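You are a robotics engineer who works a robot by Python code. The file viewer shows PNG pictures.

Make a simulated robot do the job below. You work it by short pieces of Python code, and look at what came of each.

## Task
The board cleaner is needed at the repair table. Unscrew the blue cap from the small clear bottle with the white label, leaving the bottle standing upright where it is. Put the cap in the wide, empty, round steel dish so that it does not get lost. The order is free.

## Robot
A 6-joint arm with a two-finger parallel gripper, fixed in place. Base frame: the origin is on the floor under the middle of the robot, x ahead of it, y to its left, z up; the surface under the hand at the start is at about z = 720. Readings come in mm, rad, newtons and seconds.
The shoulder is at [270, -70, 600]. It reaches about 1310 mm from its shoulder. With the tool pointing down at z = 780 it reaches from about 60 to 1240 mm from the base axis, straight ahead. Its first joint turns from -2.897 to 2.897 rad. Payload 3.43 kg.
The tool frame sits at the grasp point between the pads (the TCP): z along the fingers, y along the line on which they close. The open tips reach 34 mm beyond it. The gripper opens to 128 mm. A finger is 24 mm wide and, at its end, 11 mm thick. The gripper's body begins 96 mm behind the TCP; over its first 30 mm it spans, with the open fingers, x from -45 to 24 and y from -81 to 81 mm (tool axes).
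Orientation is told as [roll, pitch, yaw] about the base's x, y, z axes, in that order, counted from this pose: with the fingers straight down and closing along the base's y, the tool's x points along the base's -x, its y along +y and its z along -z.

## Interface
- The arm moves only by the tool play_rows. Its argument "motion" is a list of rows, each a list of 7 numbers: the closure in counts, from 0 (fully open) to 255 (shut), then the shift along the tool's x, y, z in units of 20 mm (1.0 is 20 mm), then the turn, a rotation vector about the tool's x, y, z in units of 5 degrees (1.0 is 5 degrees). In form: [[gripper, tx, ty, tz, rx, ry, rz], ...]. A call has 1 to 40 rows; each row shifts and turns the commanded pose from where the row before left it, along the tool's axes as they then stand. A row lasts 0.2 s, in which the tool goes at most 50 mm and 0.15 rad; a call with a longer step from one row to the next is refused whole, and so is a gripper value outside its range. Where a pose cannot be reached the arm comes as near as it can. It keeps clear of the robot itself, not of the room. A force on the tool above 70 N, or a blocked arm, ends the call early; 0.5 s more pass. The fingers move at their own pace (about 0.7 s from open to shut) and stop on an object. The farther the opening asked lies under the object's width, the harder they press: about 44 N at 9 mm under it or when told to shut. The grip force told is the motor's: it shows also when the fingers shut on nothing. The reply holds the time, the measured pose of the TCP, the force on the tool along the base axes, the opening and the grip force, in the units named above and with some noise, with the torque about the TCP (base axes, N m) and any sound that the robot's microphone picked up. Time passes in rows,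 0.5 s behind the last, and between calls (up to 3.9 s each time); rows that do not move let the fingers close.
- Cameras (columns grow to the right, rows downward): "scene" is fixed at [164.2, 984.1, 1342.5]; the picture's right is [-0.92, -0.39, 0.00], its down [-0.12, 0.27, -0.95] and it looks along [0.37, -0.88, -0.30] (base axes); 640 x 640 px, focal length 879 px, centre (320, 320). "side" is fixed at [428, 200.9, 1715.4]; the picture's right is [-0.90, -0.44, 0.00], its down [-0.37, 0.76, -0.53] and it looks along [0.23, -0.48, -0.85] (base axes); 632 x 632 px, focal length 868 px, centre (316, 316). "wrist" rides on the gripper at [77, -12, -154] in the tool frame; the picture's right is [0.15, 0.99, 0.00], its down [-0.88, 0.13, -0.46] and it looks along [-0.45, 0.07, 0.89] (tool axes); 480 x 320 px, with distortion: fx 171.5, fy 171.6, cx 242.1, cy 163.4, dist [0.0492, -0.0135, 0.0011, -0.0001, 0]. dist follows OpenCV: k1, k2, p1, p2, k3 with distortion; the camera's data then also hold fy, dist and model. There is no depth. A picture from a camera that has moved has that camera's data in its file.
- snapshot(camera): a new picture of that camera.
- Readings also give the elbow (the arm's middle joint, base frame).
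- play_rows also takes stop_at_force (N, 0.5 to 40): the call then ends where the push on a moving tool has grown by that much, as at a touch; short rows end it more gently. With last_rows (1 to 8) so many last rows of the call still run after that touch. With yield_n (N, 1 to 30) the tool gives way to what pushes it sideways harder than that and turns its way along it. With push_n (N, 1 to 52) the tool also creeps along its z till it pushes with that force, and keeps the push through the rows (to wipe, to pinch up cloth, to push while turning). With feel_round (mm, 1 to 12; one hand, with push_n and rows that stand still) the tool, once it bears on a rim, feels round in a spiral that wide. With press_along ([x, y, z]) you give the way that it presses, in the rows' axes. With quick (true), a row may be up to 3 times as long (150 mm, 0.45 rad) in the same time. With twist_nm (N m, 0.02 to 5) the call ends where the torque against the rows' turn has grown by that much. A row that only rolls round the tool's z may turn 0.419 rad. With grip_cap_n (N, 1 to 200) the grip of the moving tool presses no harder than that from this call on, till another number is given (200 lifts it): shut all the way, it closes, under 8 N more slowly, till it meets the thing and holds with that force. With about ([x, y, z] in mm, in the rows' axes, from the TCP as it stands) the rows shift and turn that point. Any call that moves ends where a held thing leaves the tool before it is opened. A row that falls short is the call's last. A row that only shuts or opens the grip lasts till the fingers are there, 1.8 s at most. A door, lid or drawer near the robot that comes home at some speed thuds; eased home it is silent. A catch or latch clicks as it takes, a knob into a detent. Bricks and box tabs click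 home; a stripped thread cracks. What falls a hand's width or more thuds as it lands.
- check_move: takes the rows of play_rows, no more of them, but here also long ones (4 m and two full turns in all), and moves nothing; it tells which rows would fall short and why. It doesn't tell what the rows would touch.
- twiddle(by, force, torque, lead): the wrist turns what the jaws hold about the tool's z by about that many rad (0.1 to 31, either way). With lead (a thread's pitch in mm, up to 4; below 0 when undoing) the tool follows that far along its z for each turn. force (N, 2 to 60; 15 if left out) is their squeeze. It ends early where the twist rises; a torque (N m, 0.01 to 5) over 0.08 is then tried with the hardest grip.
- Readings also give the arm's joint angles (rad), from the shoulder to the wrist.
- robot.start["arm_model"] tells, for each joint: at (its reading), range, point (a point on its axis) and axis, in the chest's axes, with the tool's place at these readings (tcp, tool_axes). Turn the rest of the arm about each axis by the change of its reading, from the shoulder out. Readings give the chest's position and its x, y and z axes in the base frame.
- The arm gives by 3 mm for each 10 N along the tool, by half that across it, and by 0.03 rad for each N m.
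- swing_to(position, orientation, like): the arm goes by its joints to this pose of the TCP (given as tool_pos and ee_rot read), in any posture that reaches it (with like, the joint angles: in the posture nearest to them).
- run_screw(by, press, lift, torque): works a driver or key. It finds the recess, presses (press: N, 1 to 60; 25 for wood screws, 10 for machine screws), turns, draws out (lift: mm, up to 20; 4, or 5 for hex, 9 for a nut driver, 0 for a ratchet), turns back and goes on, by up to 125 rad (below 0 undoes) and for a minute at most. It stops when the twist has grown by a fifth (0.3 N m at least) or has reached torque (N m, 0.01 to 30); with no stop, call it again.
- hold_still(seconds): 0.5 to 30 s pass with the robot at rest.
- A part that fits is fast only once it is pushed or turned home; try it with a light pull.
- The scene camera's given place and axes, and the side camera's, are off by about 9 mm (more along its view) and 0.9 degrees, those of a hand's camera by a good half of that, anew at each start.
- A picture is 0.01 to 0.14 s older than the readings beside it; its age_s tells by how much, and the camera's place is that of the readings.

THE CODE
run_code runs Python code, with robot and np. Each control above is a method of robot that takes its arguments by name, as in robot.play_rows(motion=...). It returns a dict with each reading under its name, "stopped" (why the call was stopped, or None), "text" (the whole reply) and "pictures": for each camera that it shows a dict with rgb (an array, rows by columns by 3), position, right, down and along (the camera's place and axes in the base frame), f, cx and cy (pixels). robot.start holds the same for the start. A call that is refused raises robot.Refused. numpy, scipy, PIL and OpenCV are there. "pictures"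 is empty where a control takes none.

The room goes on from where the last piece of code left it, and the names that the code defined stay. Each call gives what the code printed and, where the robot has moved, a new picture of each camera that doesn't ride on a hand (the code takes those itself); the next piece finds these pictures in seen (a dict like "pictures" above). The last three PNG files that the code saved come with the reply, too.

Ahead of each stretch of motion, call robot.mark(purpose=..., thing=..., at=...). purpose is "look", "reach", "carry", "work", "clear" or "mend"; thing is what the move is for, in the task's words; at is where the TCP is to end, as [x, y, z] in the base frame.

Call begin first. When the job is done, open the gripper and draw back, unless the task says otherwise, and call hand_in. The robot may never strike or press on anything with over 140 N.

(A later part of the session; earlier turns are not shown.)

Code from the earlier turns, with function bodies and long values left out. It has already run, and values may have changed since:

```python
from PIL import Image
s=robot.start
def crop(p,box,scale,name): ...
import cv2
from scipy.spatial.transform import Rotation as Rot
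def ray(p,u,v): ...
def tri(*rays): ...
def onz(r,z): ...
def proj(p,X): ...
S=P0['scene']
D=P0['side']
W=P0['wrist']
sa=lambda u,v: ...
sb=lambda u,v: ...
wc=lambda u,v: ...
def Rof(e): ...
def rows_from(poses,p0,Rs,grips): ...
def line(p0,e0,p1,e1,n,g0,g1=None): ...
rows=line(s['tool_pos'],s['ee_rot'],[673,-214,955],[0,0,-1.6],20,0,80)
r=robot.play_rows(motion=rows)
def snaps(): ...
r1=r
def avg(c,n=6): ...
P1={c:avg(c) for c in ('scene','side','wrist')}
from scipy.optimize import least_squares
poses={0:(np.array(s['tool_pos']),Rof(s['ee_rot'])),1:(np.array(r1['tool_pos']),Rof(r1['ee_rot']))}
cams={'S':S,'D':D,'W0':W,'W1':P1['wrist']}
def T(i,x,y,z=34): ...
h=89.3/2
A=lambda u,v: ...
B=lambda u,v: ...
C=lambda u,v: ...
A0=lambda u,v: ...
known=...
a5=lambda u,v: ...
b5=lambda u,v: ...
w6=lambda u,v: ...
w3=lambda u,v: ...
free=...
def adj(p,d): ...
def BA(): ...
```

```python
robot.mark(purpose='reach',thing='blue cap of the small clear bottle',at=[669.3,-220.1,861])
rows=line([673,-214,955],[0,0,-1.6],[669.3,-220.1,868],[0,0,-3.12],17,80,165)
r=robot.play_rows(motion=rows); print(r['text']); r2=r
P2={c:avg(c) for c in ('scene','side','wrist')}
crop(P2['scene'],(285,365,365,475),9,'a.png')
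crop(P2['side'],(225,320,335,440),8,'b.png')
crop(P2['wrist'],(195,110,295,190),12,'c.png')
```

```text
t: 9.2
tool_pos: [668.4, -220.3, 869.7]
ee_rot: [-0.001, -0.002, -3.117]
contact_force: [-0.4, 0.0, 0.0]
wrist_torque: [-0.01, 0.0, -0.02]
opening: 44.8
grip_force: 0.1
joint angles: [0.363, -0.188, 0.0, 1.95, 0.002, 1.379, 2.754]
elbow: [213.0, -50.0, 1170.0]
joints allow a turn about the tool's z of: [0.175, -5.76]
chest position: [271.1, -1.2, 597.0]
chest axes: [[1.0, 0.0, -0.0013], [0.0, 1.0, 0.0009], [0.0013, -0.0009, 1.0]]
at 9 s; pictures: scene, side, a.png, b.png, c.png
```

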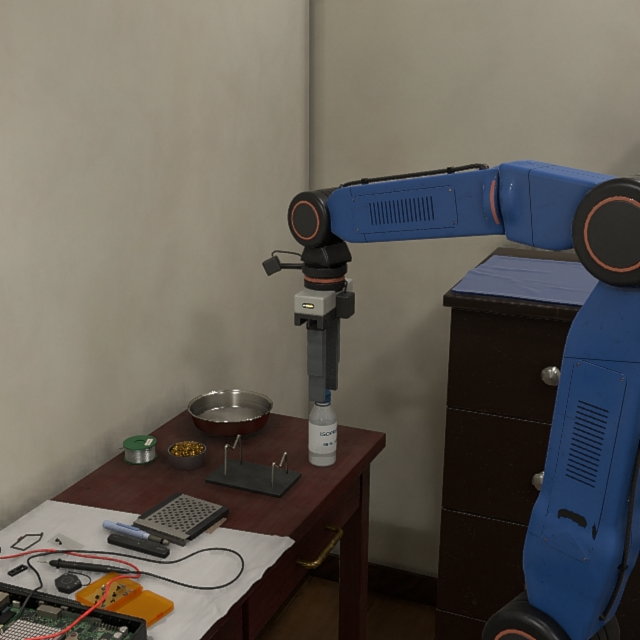

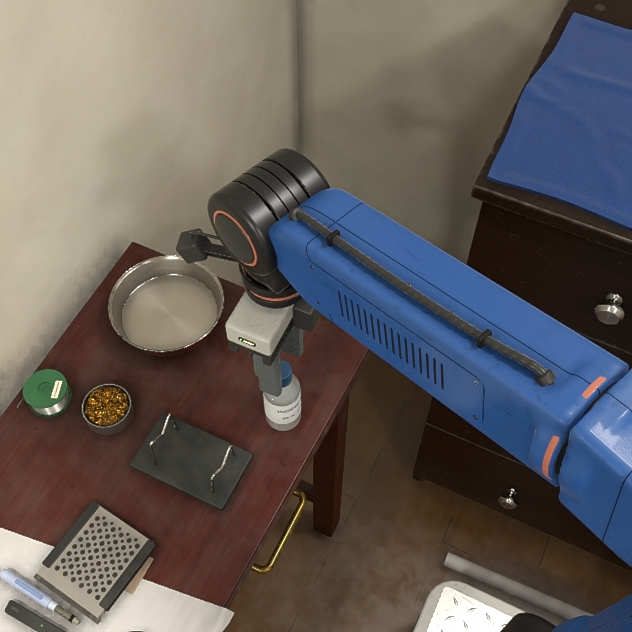

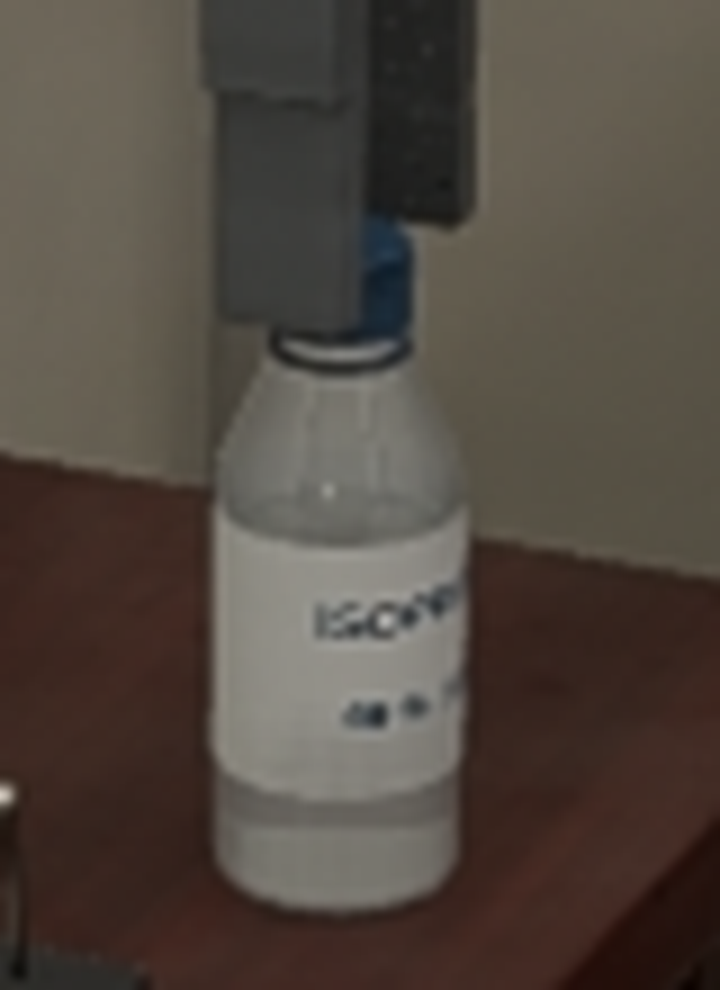

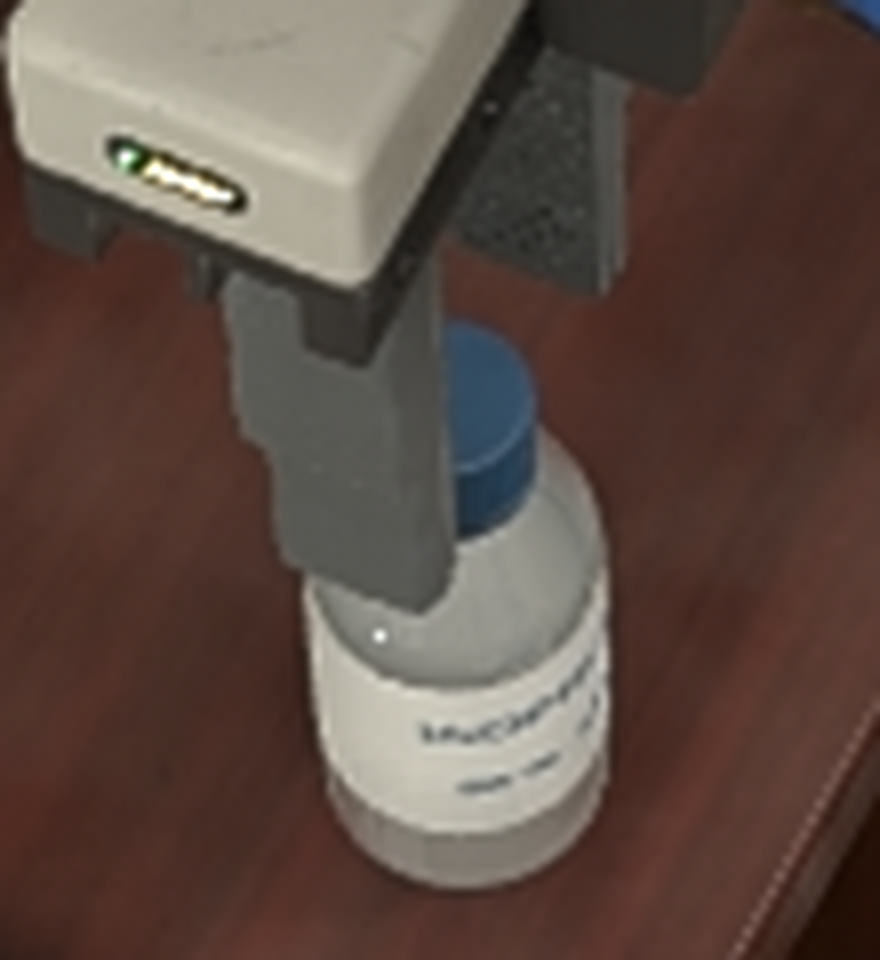

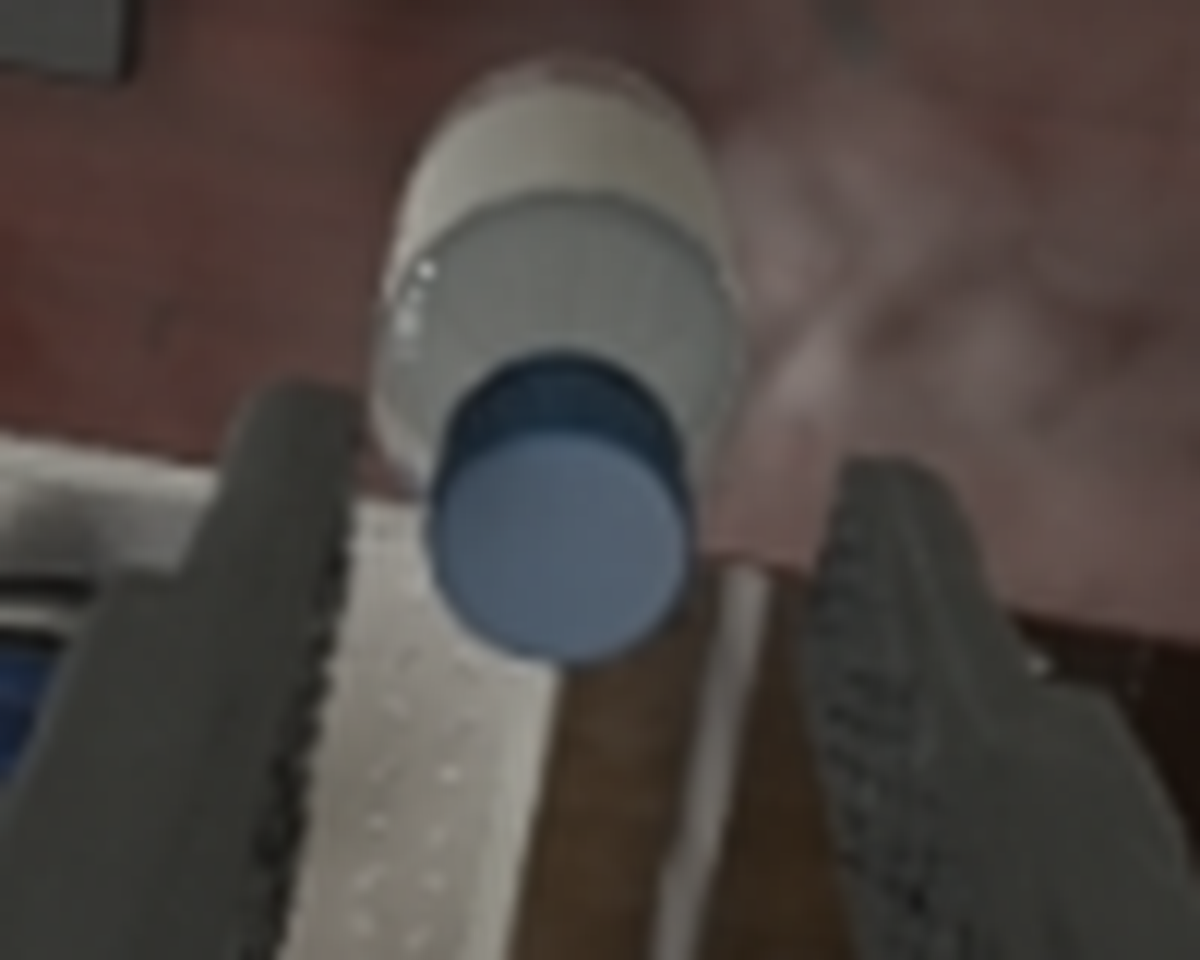

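```python
poses[2]=(np.array(r2['tool_pos']),Rof(r2['ee_rot'])); cams['W2']=P2['wrist']
h=44.8/2
A2=lambda u,v:(285+u/9,365+v/9); B2=lambda u,v:(225+u/8,320+v/8); C2=lambda u,v:(195+u/12,110+v/12)
new=[('S',T(2,-12,h),A2(458,228)),('S',T(2,12,-h-11),A2(218,320)),
('D',T(2,-12,h),B2(592,300)),('D',T(2,12,h),B2(452,235)),('D',T(2,-12,-h-11),B2(425,617)),('D',T(2,12,-h-11),B2(280,555)),
('W2',T(2,12,-h),C2(362,392)),('W2',T(2,12,h),C2(845,457)),('W2',T(2,-12,h),C2(805,630)),('W2',T(2,-12,-h),C2(350,565))]
known+=new
free['cap'].append(('W2',C2(560,549)))
free['c1'].append(('W2',C2(120,78)))
xb,cc=BA()
cap=xb[18:21]
print('cap in tool',poses[2][1].T@(cap-poses[2][0]))
```

```text
[-2.082e+00 -8.491e+00  3.770e-01  1.200e-02  4.000e-03 -8.000e-03
  4.450e+00 -5.205e+00  5.439e+00 -3.000e-03  4.000e-03 -6.000e-03
 -3.622e+00 -3.803e+00 -4.160e-01  1.000e-03  2.000e-03 -1.000e-03]
[-0.2  0.7  0.1  0.  -0.8  0.4 -0.2  0.2  0.4 -0.6  0.6 -1.3 -1.5 -0.7
  2.8 -1.1  1.1  3.5  1.2 -0.8  1.   1.1 -0.9 -0.6  0.7  0.4 -1.3 -1.1
  1.3  0.9 -0.6  0.6 -1.2  0.1  0.4  1.5 -1.2  2.3 -0.1  0.9 -1.4  0.5
  0.2 -2.2 -2.4 -2.1 -3.4  3.3 -1.4  4.   0.7 -1.   1.7 -0.6  0.9 -1.7
 -0.3 -1.4  0.2  0.6 -0.7 -1.   0.2 -0.2 -0.4 -0.4 -0.2  0.5  0.3  0.1
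 -0.  -0.2  0.1  0.4 -0.  -0.2  0.4 -0.3  0.2  0.5  0.6  0.2  0.7  0.6
  0.2  0.1 -0.2 -0.6 -0.5 -0.9 -0.3  0.3 -0.7  0.4 -0.1  0.8 -0.  -0.
 -0.  -0.  -0.3 -1.4  0.   1.   0.3 -0.6  0.7 -0.9  0.5 -0.2  0.4 -0.5
 -0.9 -1.  -0.1  0.1  0.3 -0.2]
cap [ 668.  -218.6  841.2] [0.3 0.3 0.6]
c1 [ 676.1 -153.5  726. ] [0.6 0.7 1.2]
c2 [675.4 -76.3 726. ] [0.7 0.8 1.3]
c3 [801.9 -74.7 726.9] [0.9 1.  1.5]
corner [ 610.4 -366.3  719. ] [0.8 1.7 1.8]
corner2 [ 986.4 -364.6  719.2] [3.3 3.  4. ]
dishfloor [ 867.8 -276.   735.7] [ 5.5  5.1 11.2]
cap in tool [-0.33096933 -1.72030471 28.50736164]
at 9 s; pictures: none, as the robot has not moved
```

```python
known0=list(known)
idx=[1]*11+[0]*4+[2]*10
for hw in (11,10):
    known=[]
    for i,(k,X,uv) in zip(idx,known0):
        t=poses[i][1].T@(X-poses[i][0]); t[0]*=hw/12
        known.append((k,poses[i][0]+poses[i][1]@t,uv))
    xb,cc=BA(); cap=xb[18:21]
    print('cap in tool',poses[2][1].T@(cap-poses[2][0]))
```

```text
[-3.256e+00 -8.658e+00  2.589e+00  1.100e-02  5.000e-03 -8.000e-03
  4.420e+00 -7.784e+00  7.795e+00 -6.000e-03  4.000e-03 -6.000e-03
 -3.438e+00 -3.343e+00  5.530e-01  3.000e-03  1.000e-03 -2.000e-03]
[ 0.2  0.3 -0.3  0.2 -0.4  0.1 -0.4  0.5  0.9 -1.5 -0.2 -0.2 -0.8 -1.3
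  2.5 -0.1  0.9  2.3  1.1  0.2  1.5  0.2  0.3 -0.5 -0.4  0.2 -0.1 -0.9
 -0.   0.8 -1.5  0.5 -0.4  0.3 -0.7  1.1 -0.1  2.7 -1.4  0.6 -0.5  1.1
 -0.1 -1.2 -2.5 -1.1 -3.1  2.3 -1.4  2.8  0.8 -1.   1.7 -0.5  0.9 -1.6
 -0.3 -1.4  0.2  0.7 -0.7 -1.   0.1 -0.2 -0.4 -0.4 -0.2  0.6  0.3  0.2
 -0.1 -0.1 -0.1  0.5 -0.  -0.2  0.4 -0.2  0.2  0.5  0.4  0.2  0.7  0.6
  0.   0.2 -0.2 -0.6 -0.6 -0.8 -0.2  0.3 -0.5  0.4 -0.1  0.6  0.   0.
  0.   0.  -0.5 -1.4  0.3  1.   0.4 -0.7  0.7 -1.3  0.8 -0.5  0.4 -0.5
 -0.9 -0.8  0.1  0.4  0.2 -0.3]
cap [ 667.9 -218.6  841.3] [0.3 0.3 0.6]
c1 [ 675.9 -153.5  726.1] [0.6 0.7 1.2]
c2 [675.2 -76.4 726.2] [0.7 0.8 1.3]
c3 [801.4 -74.8 726.9] [0.9 1.  1.5]
corner [ 610.3 -365.5  719.5] [0.8 1.7 1.8]
corner2 [ 985.2 -363.7  719.4] [3.3 2.9 4. ]
dishfloor [ 867.7 -276.2  734.4] [ 5.5  5.1 11.2]
cap in tool [-0.38790642 -1.69212038 28.43930325]
[-4.2190e+00 -8.8210e+00  4.4100e+00  1.1000e-02  5.0000e-03 -9.0000e-03
  4.5060e+00 -1.0178e+01  9.7600e+00 -8.0000e-03  4.0000e-03 -7.0000e-03
 -3.2900e+00 -2.9320e+00  1.3940e+00  5.0000e-03  0.0000e+00 -2.0000e-03]
[ 0.6 -0.  -0.7  0.3  0.1 -0.2 -0.6  0.7  1.4 -2.4 -1.   0.8 -0.2 -2.
  2.2  0.9  0.8  1.1  1.1  1.2  2.  -0.8  1.6 -0.4 -1.4 -0.1  1.  -0.6
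 -1.4  0.6 -2.4  0.5  0.4  0.4 -1.8  0.7  0.9  3.1 -2.7  0.3  0.5  1.7
 -0.3 -0.2 -2.6 -0.1 -2.7  1.2 -1.4  1.7  0.8 -1.1  1.7 -0.4  0.9 -1.6
 -0.2 -1.4  0.2  0.8 -0.7 -1.1  0.1 -0.1 -0.3 -0.4 -0.3  0.7  0.4  0.2
 -0.1 -0.1 -0.2  0.5  0.  -0.2  0.4 -0.1  0.2  0.5  0.2  0.3  0.8  0.5
 -0.1  0.2 -0.1 -0.6 -0.7 -0.8 -0.1  0.2 -0.3  0.3  0.   0.5  0.   0.
  0.   0.  -0.7 -1.5  0.4  0.9  0.4 -0.8  0.8 -1.7  1.  -0.7  0.4 -0.6
 -0.8 -0.7  0.2  0.7  0.1 -0.3]
cap [ 667.9 -218.6  841.3] [0.3 0.3 0.6]
c1 [ 675.8 -153.6  726.2] [0.6 0.7 1.2]
c2 [675.  -76.6 726.4] [0.7 0.8 1.3]
c3 [801.1 -74.9 727. ] [0.9 1.  1.5]
corner [ 610.2 -364.9  719.9] [0.8 1.7 1.8]
corner2 [ 984.2 -362.8  719.5] [3.3 2.9 4. ]
dishfloor [ 867.7 -276.3  733.1] [ 5.5  5.1 11.3]
cap in tool [-0.43859789 -1.66496904 28.37762826]
at 9 s; pictures: none, as the robot has not moved
```

```python
robot.mark(purpose='reach',thing='blue cap of the small clear bottle',at=[668,-218.5,862.5])
d=np.array([-0.4,-1.9,7.2])/20
rows=[[170,*(d*.35),0,0,0],[175,*(d*.45),0,0,0],[180,*(d*.2),0,0,0],[192,0,0,0,0,0,0],[205,0,0,0,0,0,0],[255,0,0,0,0,0,0],[255,0,0,0,0,0,0]]
r=robot.play_rows(motion=[[float(a) for a in q] for q in rows]); print(r['text']); r3=r
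def view(P):
    crop(P['scene'],(285,365,365,475),9,'a.png')
    crop(P['side'],(225,320,335,440),8,'b.png')
    crop(P['wrist'],(195,110,295,190),10,'c.png')
P3={c:avg(c,4) for c in ('scene','side','wrist')}; view(P3)
```

```text
t: 16.2
tool_pos: [666.6, -219.3, 863.3]
ee_rot: [0.001, -0.005, -3.117]
contact_force: [0.5, 0.8, -0.2]
mean force: [-0.14, 0.09, 0.01]
wrist_torque: [0.04, 0.01, -0.02]
opening: 24.5
grip_force: 40.0
joint angles: [0.356, -0.19, 0.0, 1.963, -0.003, 1.368, 2.761]
elbow: [209.4, -46.5, 1171.1]
joints allow a turn about the tool's z of: [0.175, -5.76]
chest position: [271.1, -1.2, 597.0]
chest axes: [[1.0, 0.0, -0.0013], [0.0, 1.0, 0.0009], [0.0013, -0.0009, 1.0]]
at 16 s; pictures: scene, side, a.png, b.png, c.png
```

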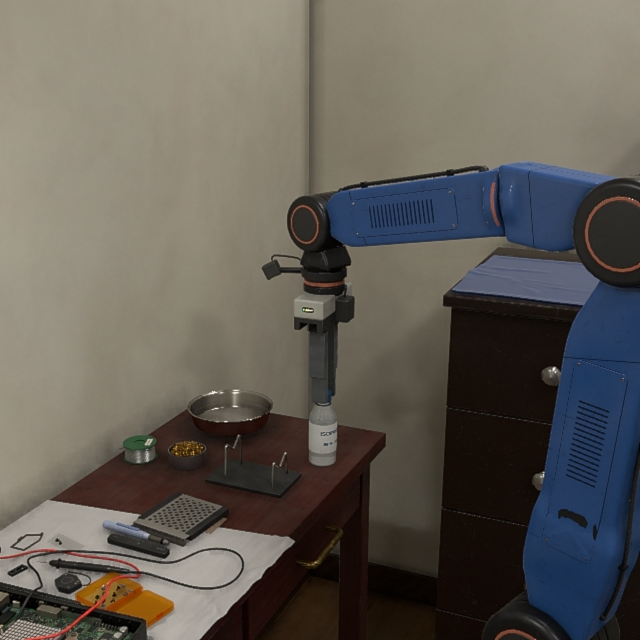

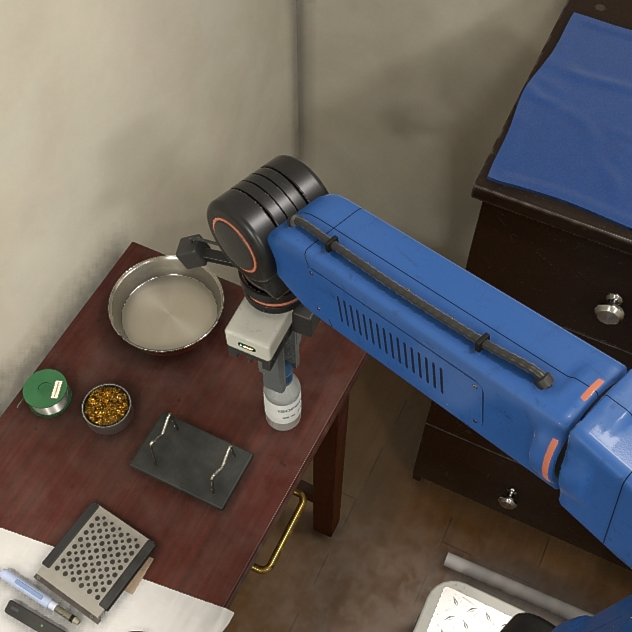

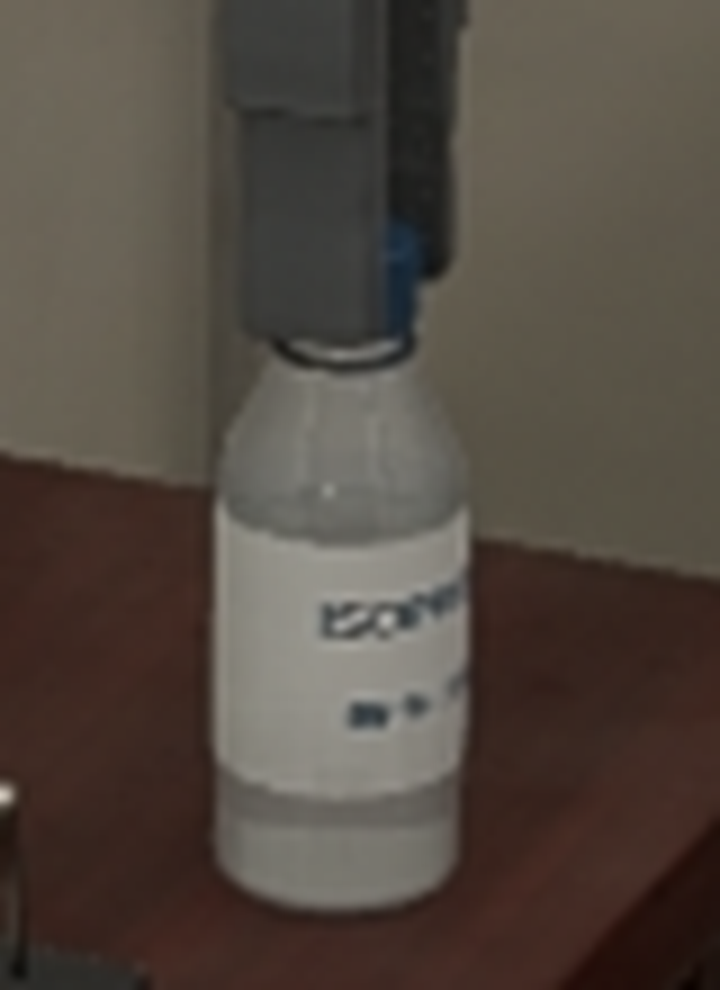

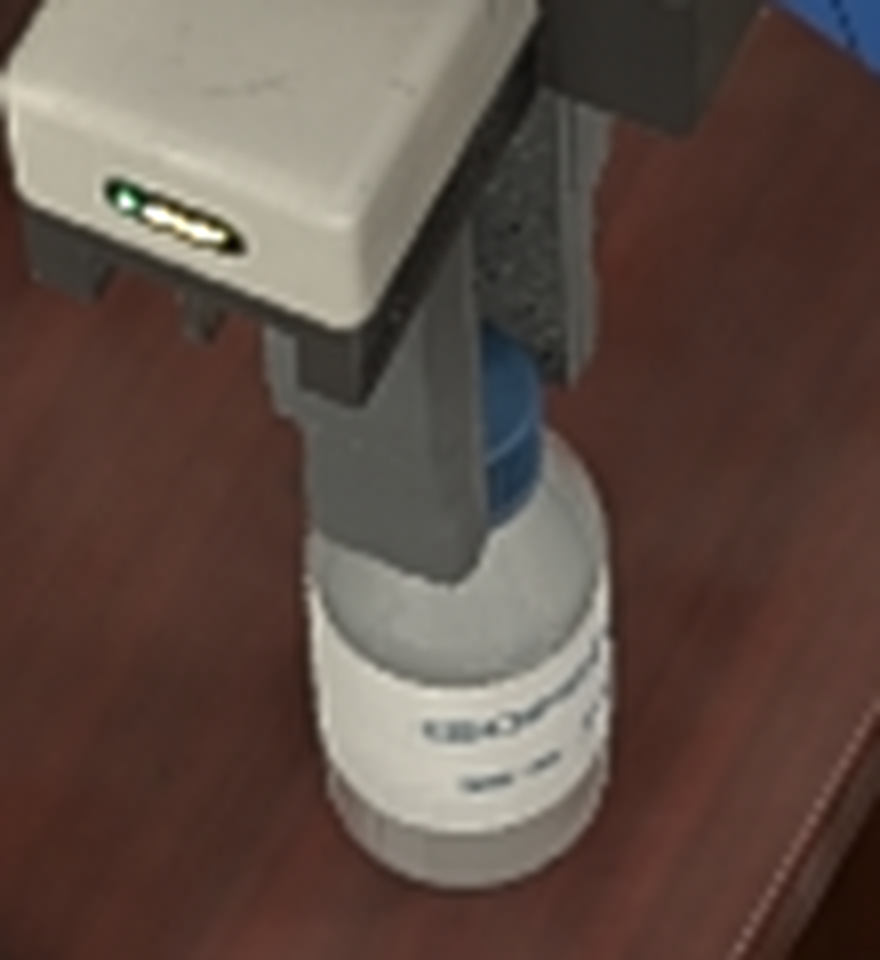

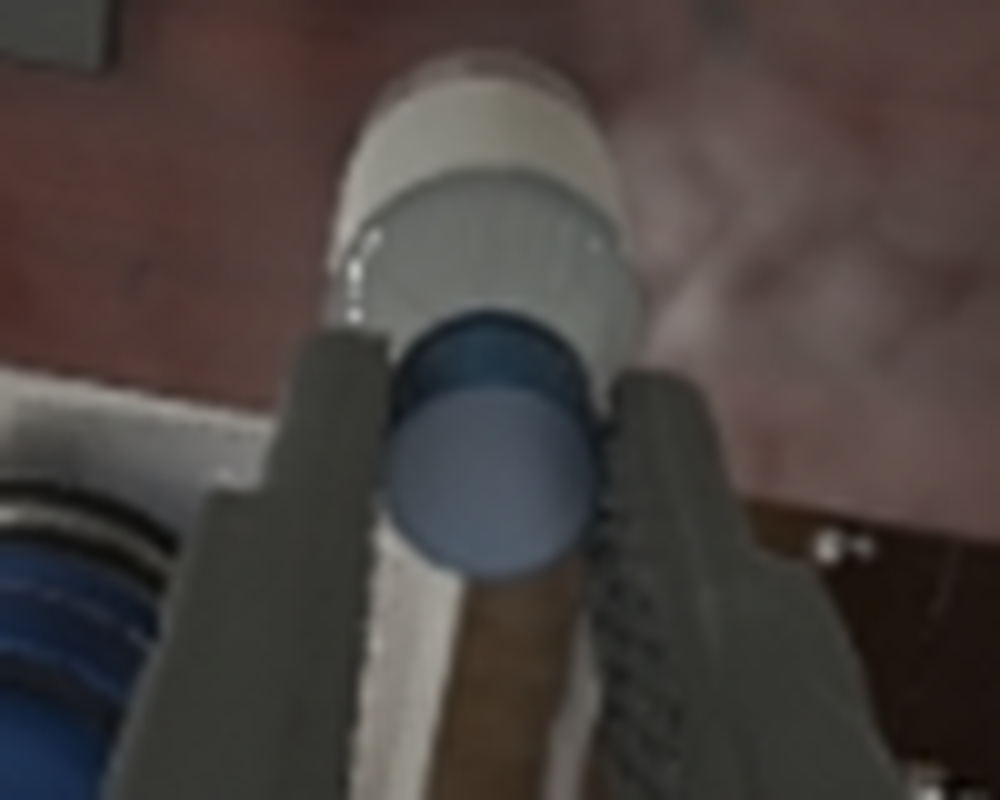

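```python
robot.mark(purpose='work',thing='blue cap of the small clear bottle',at=[667.5,-218.8,865])
rows=[[255,0.02,-0.012,0,0,0,0]]*2+[[255,0,0,0,0,0,0]]*4+[[255,0,0,0,0,0,-0.8]]*5
r=robot.play_rows(motion=rows,push_n=32); print(r['text']); r4=r
P4={c:avg(c,4) for c in ('scene','side','wrist')}; view(P4)
```

```text
t: 18.9
tool_pos: [667.0, -216.9, 862.4]
ee_rot: [0.004, 0.005, -2.777]
contact_force: [0.2, 0.0, 30.1]
wrist_torque: [0.08, 0.0, -0.28]
opening: 24.4
grip_force: 39.5
joint angles: [0.356, -0.19, 0.0, 1.965, 0.0, 1.358, 2.423]
elbow: [209.4, -46.5, 1171.1]
joints allow a turn about the tool's z of: [0.524, -5.411]
chest position: [270.7, -1.0, 597.3]
chest axes: [[1.0, 0.0, -0.0005], [0.0, 1.0, 0.0005], [0.0005, -0.0005, 1.0]]
at 19 s; pictures: scene, side, a.png, b.png, c.png
```

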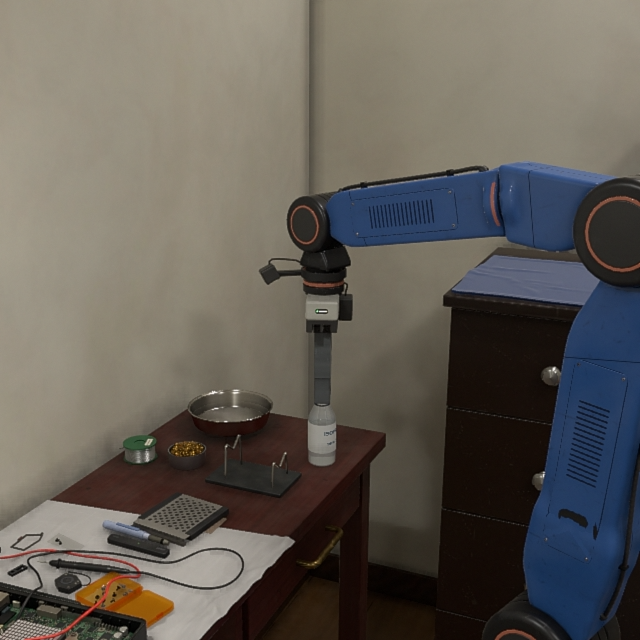

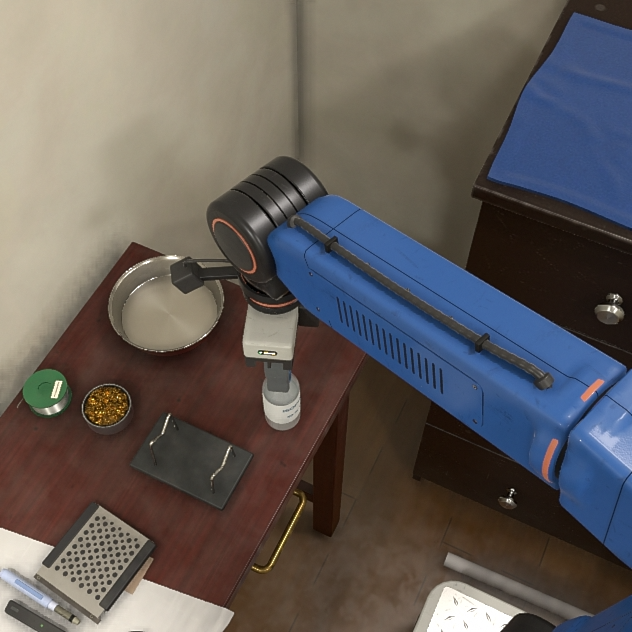

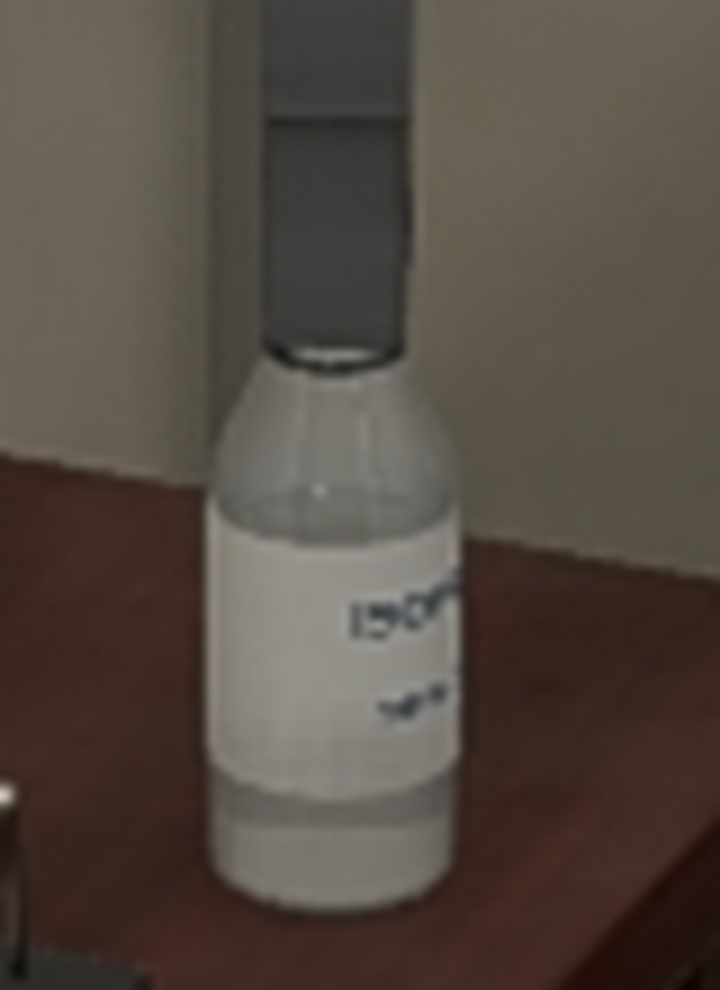

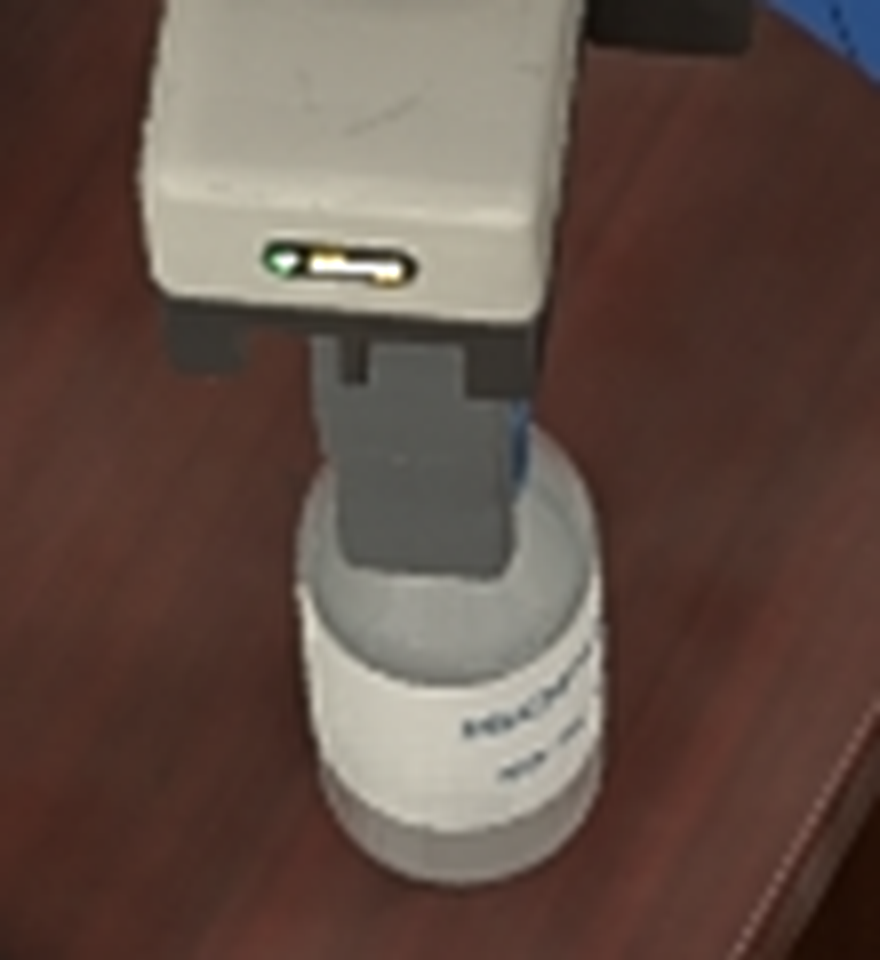

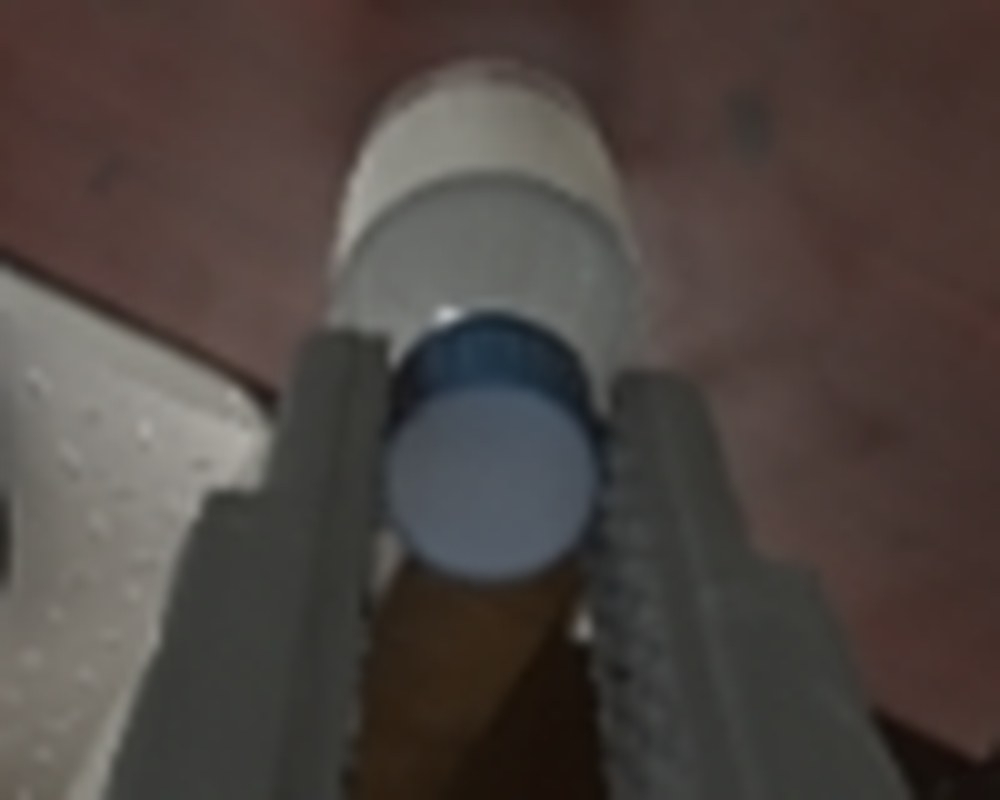

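```python
robot.mark(purpose='work',thing='blue cap of the small clear bottle',at=[667.5,-218,862])
rows=[[255,0,0,0,0,0,0]]*4+[[255,0,0,0,0,0,-0.45]]*4
r=robot.play_rows(motion=rows,push_n=50); print(r['text']); r5=r
P5={c:avg(c,4) for c in ('scene','side','wrist')}; view(P5)
```

```text
t: 20.9
tool_pos: [668.1, -218.1, 858.1]
ee_rot: [0.005, 0.008, -2.626]
contact_force: [-0.2, 0.2, 46.1]
wrist_torque: [0.05, -0.06, -0.27]
opening: 24.4
grip_force: 40.0
joint angles: [0.36, -0.19, 0.0, 1.976, 0.003, 1.346, 2.267]
elbow: [209.4, -46.5, 1171.1]
joints allow a turn about the tool's z of: [0.698, -5.236]
chest position: [270.7, -0.2, 599.1]
chest axes: [[1.0, 0.0, -0.0001], [0.0, 1.0, 0.0003], [0.0001, -0.0003, 1.0]]
at 21 s; pictures: scene, side, a.png, b.png, c.png
```

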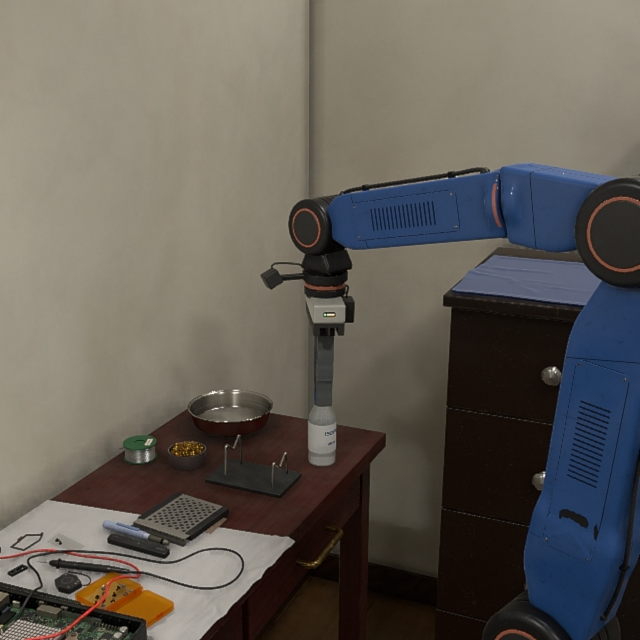

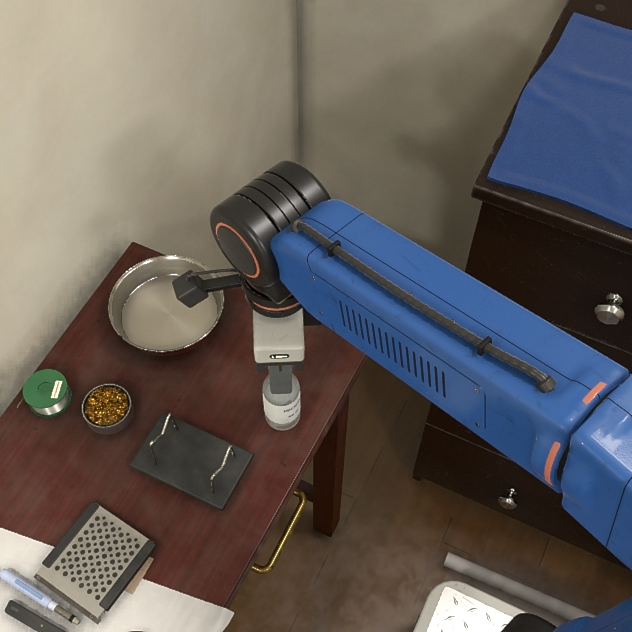

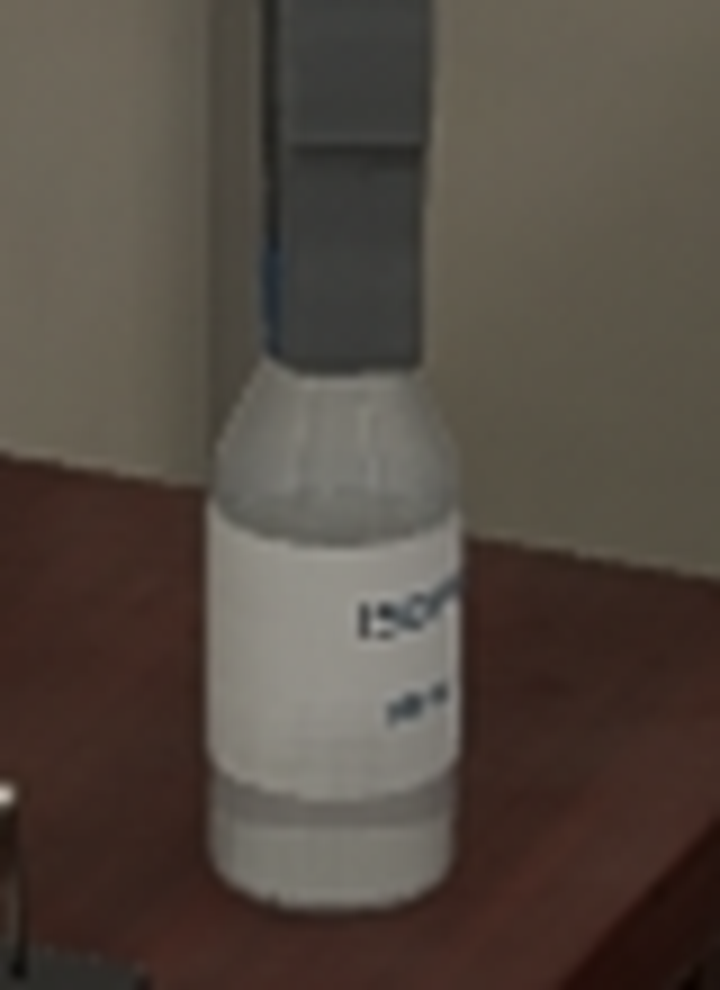

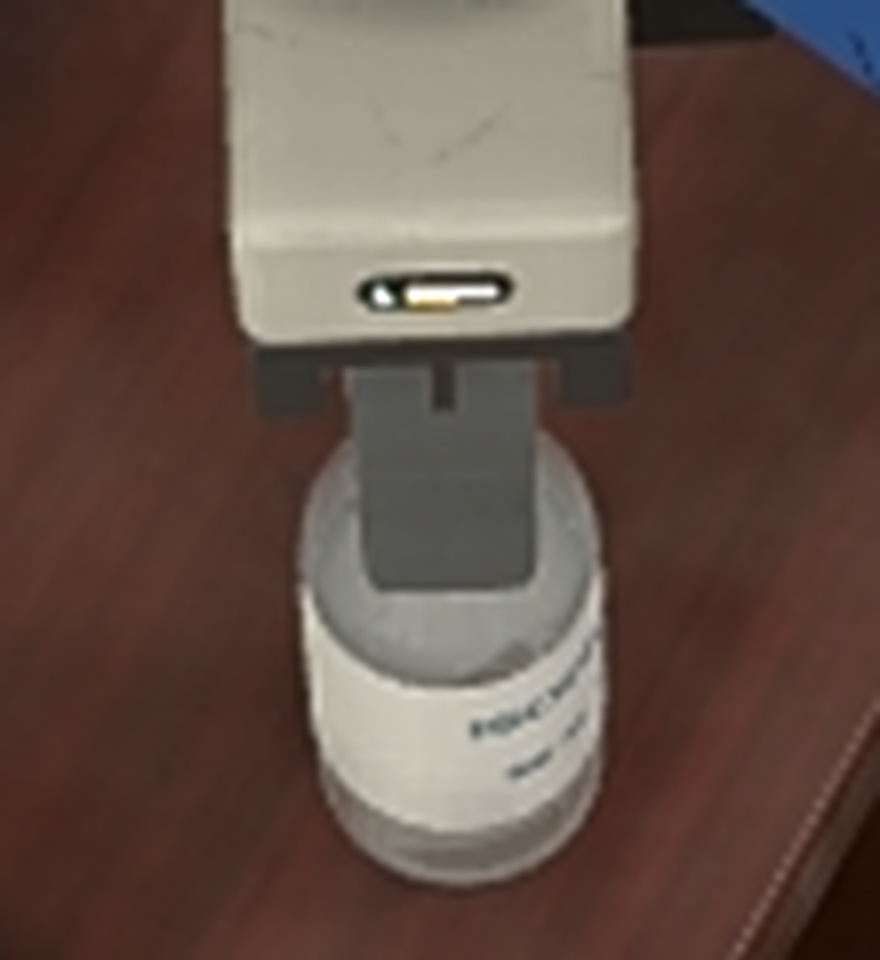

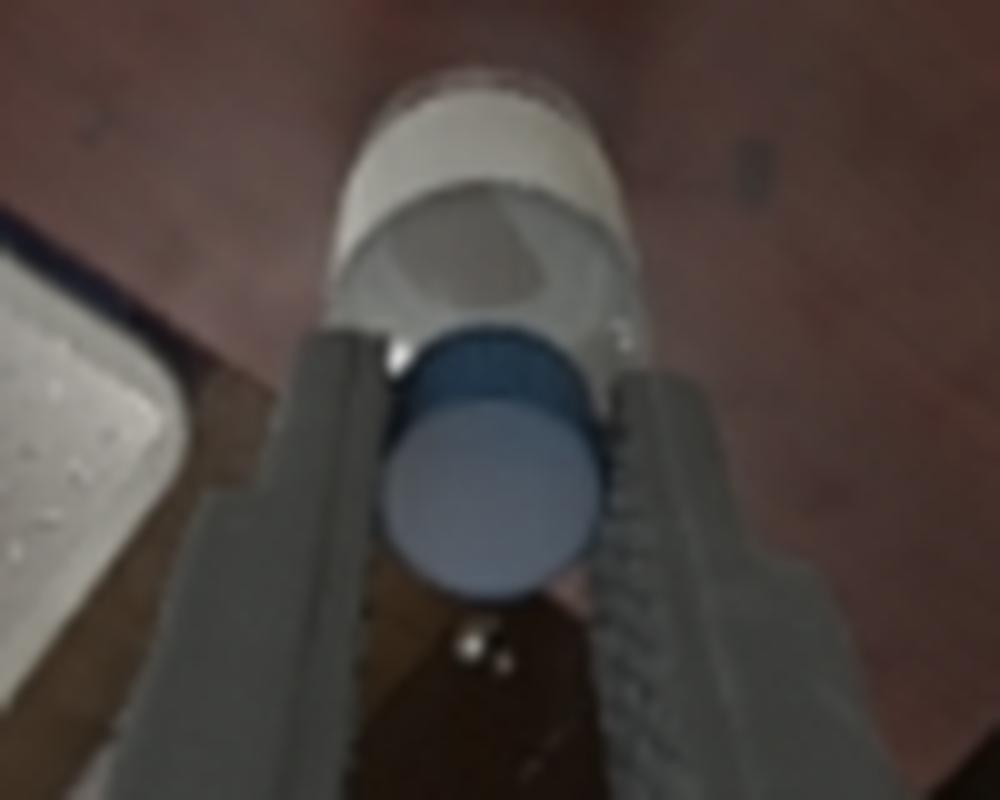

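```python
P5b={c:avg(c,16) for c in ('scene','side','wrist')}
ims=[]
for P in (P3,P4,P5b):
    a=P['wrist']['rgb'][138:172,228:260].astype(float)
    a=np.clip((a-10)*3.5,0,255).astype(np.uint8)
    ims.append(np.array(Image.fromarray(a).resize((32*14,34*14),Image.BICUBIC)))
Image.fromarray(np.hstack(ims)).save('a.png')
from scipy.ndimage import map_coordinates
def unwrap(p,c,rad,zs,ths):
    out=np.zeros((len(zs),len(ths)))
    g=p['rgb'].astype(float).mean(2)
    for i,z in enumerate(zs):
        uv=np.array([proj(p,[c[0]+rad*np.cos(t),c[1]+rad*np.sin(t),z]) for t in ths])-0.5
        out[i]=map_coordinates(g,[uv[:,1],uv[:,0]],order=3)
    return out
np.set_printoptions(linewidth=200,suppress=True)
for P in (P3,P4,P5b):
    print(P['wrist']['rgb'][141:151,235:254,2])
print(robot.snapshot(camera='wrist')['text'])
```

```text
[[112 112 108 106 102  87  69  56  48  49  56  65  78  98 106 105 106 104 104]
 [116 115 106  78  50  42  42  49  52  50  44  38  38  50  73  98 109 107 104]
 [115  95  63  42  42  52  61  68  68  65  60  57  49  43  38  55  91 106 104]
 [ 96  50  34  48  58  61  65  69  68  65  62  60  57  57  50  38  49  87 104]
 [ 60  33  44  54  58  62  65  69  66  64  62  62  59  58  56  49  46  54  94]
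 [ 33  34  45  50  56  60  66  69  66  64  62  62  60  58  56  54  52  45  74]
 [ 30  35  44  47  55  60  64  68  67  68  65  62  59  56  55  55  47  42  54]
 [ 32  33  40  44  52  60  67  72  76  78  75  68  61  57  54  54  47  43  44]
 [ 36  33  40  55  68  78  86  88  90  90  90  88  84  74  60  51  47  45  44]
 [ 35  41  59  75  83  87  88  90  90  90  90  88  84  81  75  62  49  41  37]]
[[115 114 116 141 187 164 110  78  68  64  68  82  99 108 106 106 103 102  96]
 [120 122 117 124 119  80  58  55  53  50  46  44  48  66  87 103 106 103  96]
 [123 116  87  68  61  56  66  68  70  66  63  59  47  45  46  65  96 103  98]
 [116  79  56  61  60  65  76  72  71  67  66  66  58  57  47  40  55  90  98]
 [ 76  43  52  65  64  67  77  73  70  66  65  66  59  58  53  45  39  52  90]
 [ 40  36  53  64  65  68  75  73  70  67  65  64  59  58  54  48  46  43  76]
 [ 28  36  50  60  64  67  72  74  73  72  70  66  59  57  53  49  42  38  55]
 [ 30  34  46  55  63  70  75  80  82  84  82  76  68  62  54  48  42  42  42]
 [ 32  34  44  64  76  84  90  93  95  96  96  95  93  86  69  54  44  39  38]
 [ 35  45  64  80  86  90  93  94  96  97  98  98  99  98  92  77  57  40  36]]
[[118 120 121 122 123 120 115 111 109 109 110 109 108 107 106 104 102 103 105]
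 [121 120 122 124 120 112  97  90  81  84  87  87  98 107 109 108 106 103 104]
 [129 126 121 106  81  67  57  55  53  54  53  52  61  76  92 108 108 104  98]
 [165 127  84  57  50  57  62  66  64  67  65  63  56  54  57  80 100  97  89]
 [193 102  44  47  59  67  69  73  70  73  70  69  65  64  60  54  66  86  86]
 [132  55  45  59  66  69  71  75  72  72  70  69  67  68  67  58  53  65  81]
 [ 53  34  52  62  68  70  72  74  72  72  70  69  66  68  66  63  57  52  67]
 [ 27  39  54  62  67  69  70  71  70  70  69  68  66  68  66  63  58  51  56]
 [ 31  42  52  59  67  69  70  69  67  67  68  70  68  66  66  64  57  52  48]
 [ 30  42  53  63  74  78  81  84  88  89  88  85  80  74  68  62  56  54  47]]
taken
at 21 s; pictures: a.png
```

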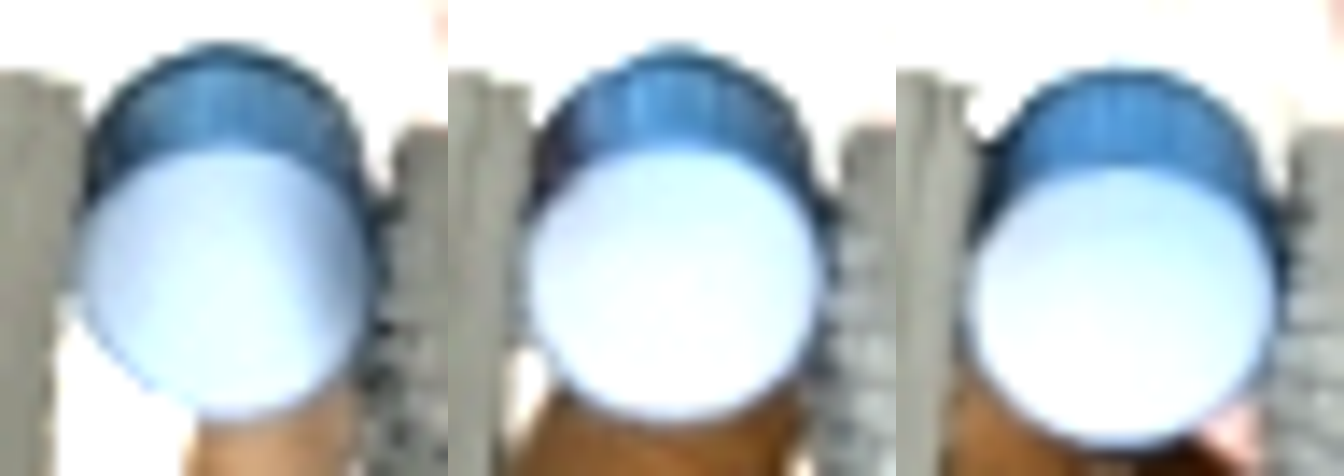

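```python
from scipy.ndimage import gaussian_filter
def label(P,cam):
    p=dict(cc['S' if cam=='scene' else 'D']); p['rgb']=P[cam]['rgb']
    c=np.array([667.9,-218.6]); g=p['rgb'][:,:,1].astype(float)
    v=c-p['position'][:2]; v/=np.linalg.norm(v); n=np.array([v[1],-v[0]])
    e=[]
    for z in np.arange(755,775,2.):
        ts=np.arange(-30,30,.05); uv=np.array([proj(p,[*(c+n*t),z]) for t in ts])-.5
        pr=map_coordinates(g,[uv[:,1],uv[:,0]],order=3); d=np.gradient(pr)
        wl=np.clip(d,0,None)**2*(ts<-19); wr=np.clip(-d,0,None)**2*(ts>19)
        e.append([(ts*wl).sum()/wl.sum(),(ts*wr).sum()/wr.sum()])
    e=np.mean(e,0); c2=c+n*(e[0]+22.3)
    t0=np.arctan2(-v[1],-v[0])
    U=unwrap(p,c2,22.3,np.arange(780,748,-.5),t0+np.radians(np.arange(-50,65,.5)))
    return U,e
Us={}
for cam in ('scene','side'):
    L=[label(P,cam) for P in (P1,P3,P4,P5b)]
    print(cam,[l[1].round(2) for l in L])
    H=[l[0]-gaussian_filter(l[0],(12,20)) for l in L]
    ref=H[0][:,50:170].astype(np.float32)
    print([ (np.argmax(cv2.matchTemplate(np.pad(h,((3,3),(0,0))).astype(np.float32),ref,cv2.TM_CCOEFF_NORMED).max(0))-50)*.5 for h in H])
    Us[cam]=np.vstack([l[0] for l in L])
Image.fromarray(np.clip(np.hstack([Us['scene'],Us['side']])*1.3,0,255).astype(np.uint8)).resize((1380,768)).save('a.png')
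```

```text
scene [array([-22.33,  22.42]), array([-22.27,  22.8 ]), array([-23.65,  21.56]), array([-23.53,  21.58])]
[np.float64(0.0), np.float64(0.5), np.float64(20.5), np.float64(22.5)]
side [array([-22.9,  22.2]), array([-22.64,  22.27]), array([-23.74,  21.29]), array([-23.64,  21.4 ])]
[np.float64(0.0), np.float64(0.5), np.float64(18.5), np.float64(21.0)]
at 21 s; pictures: a.png
```

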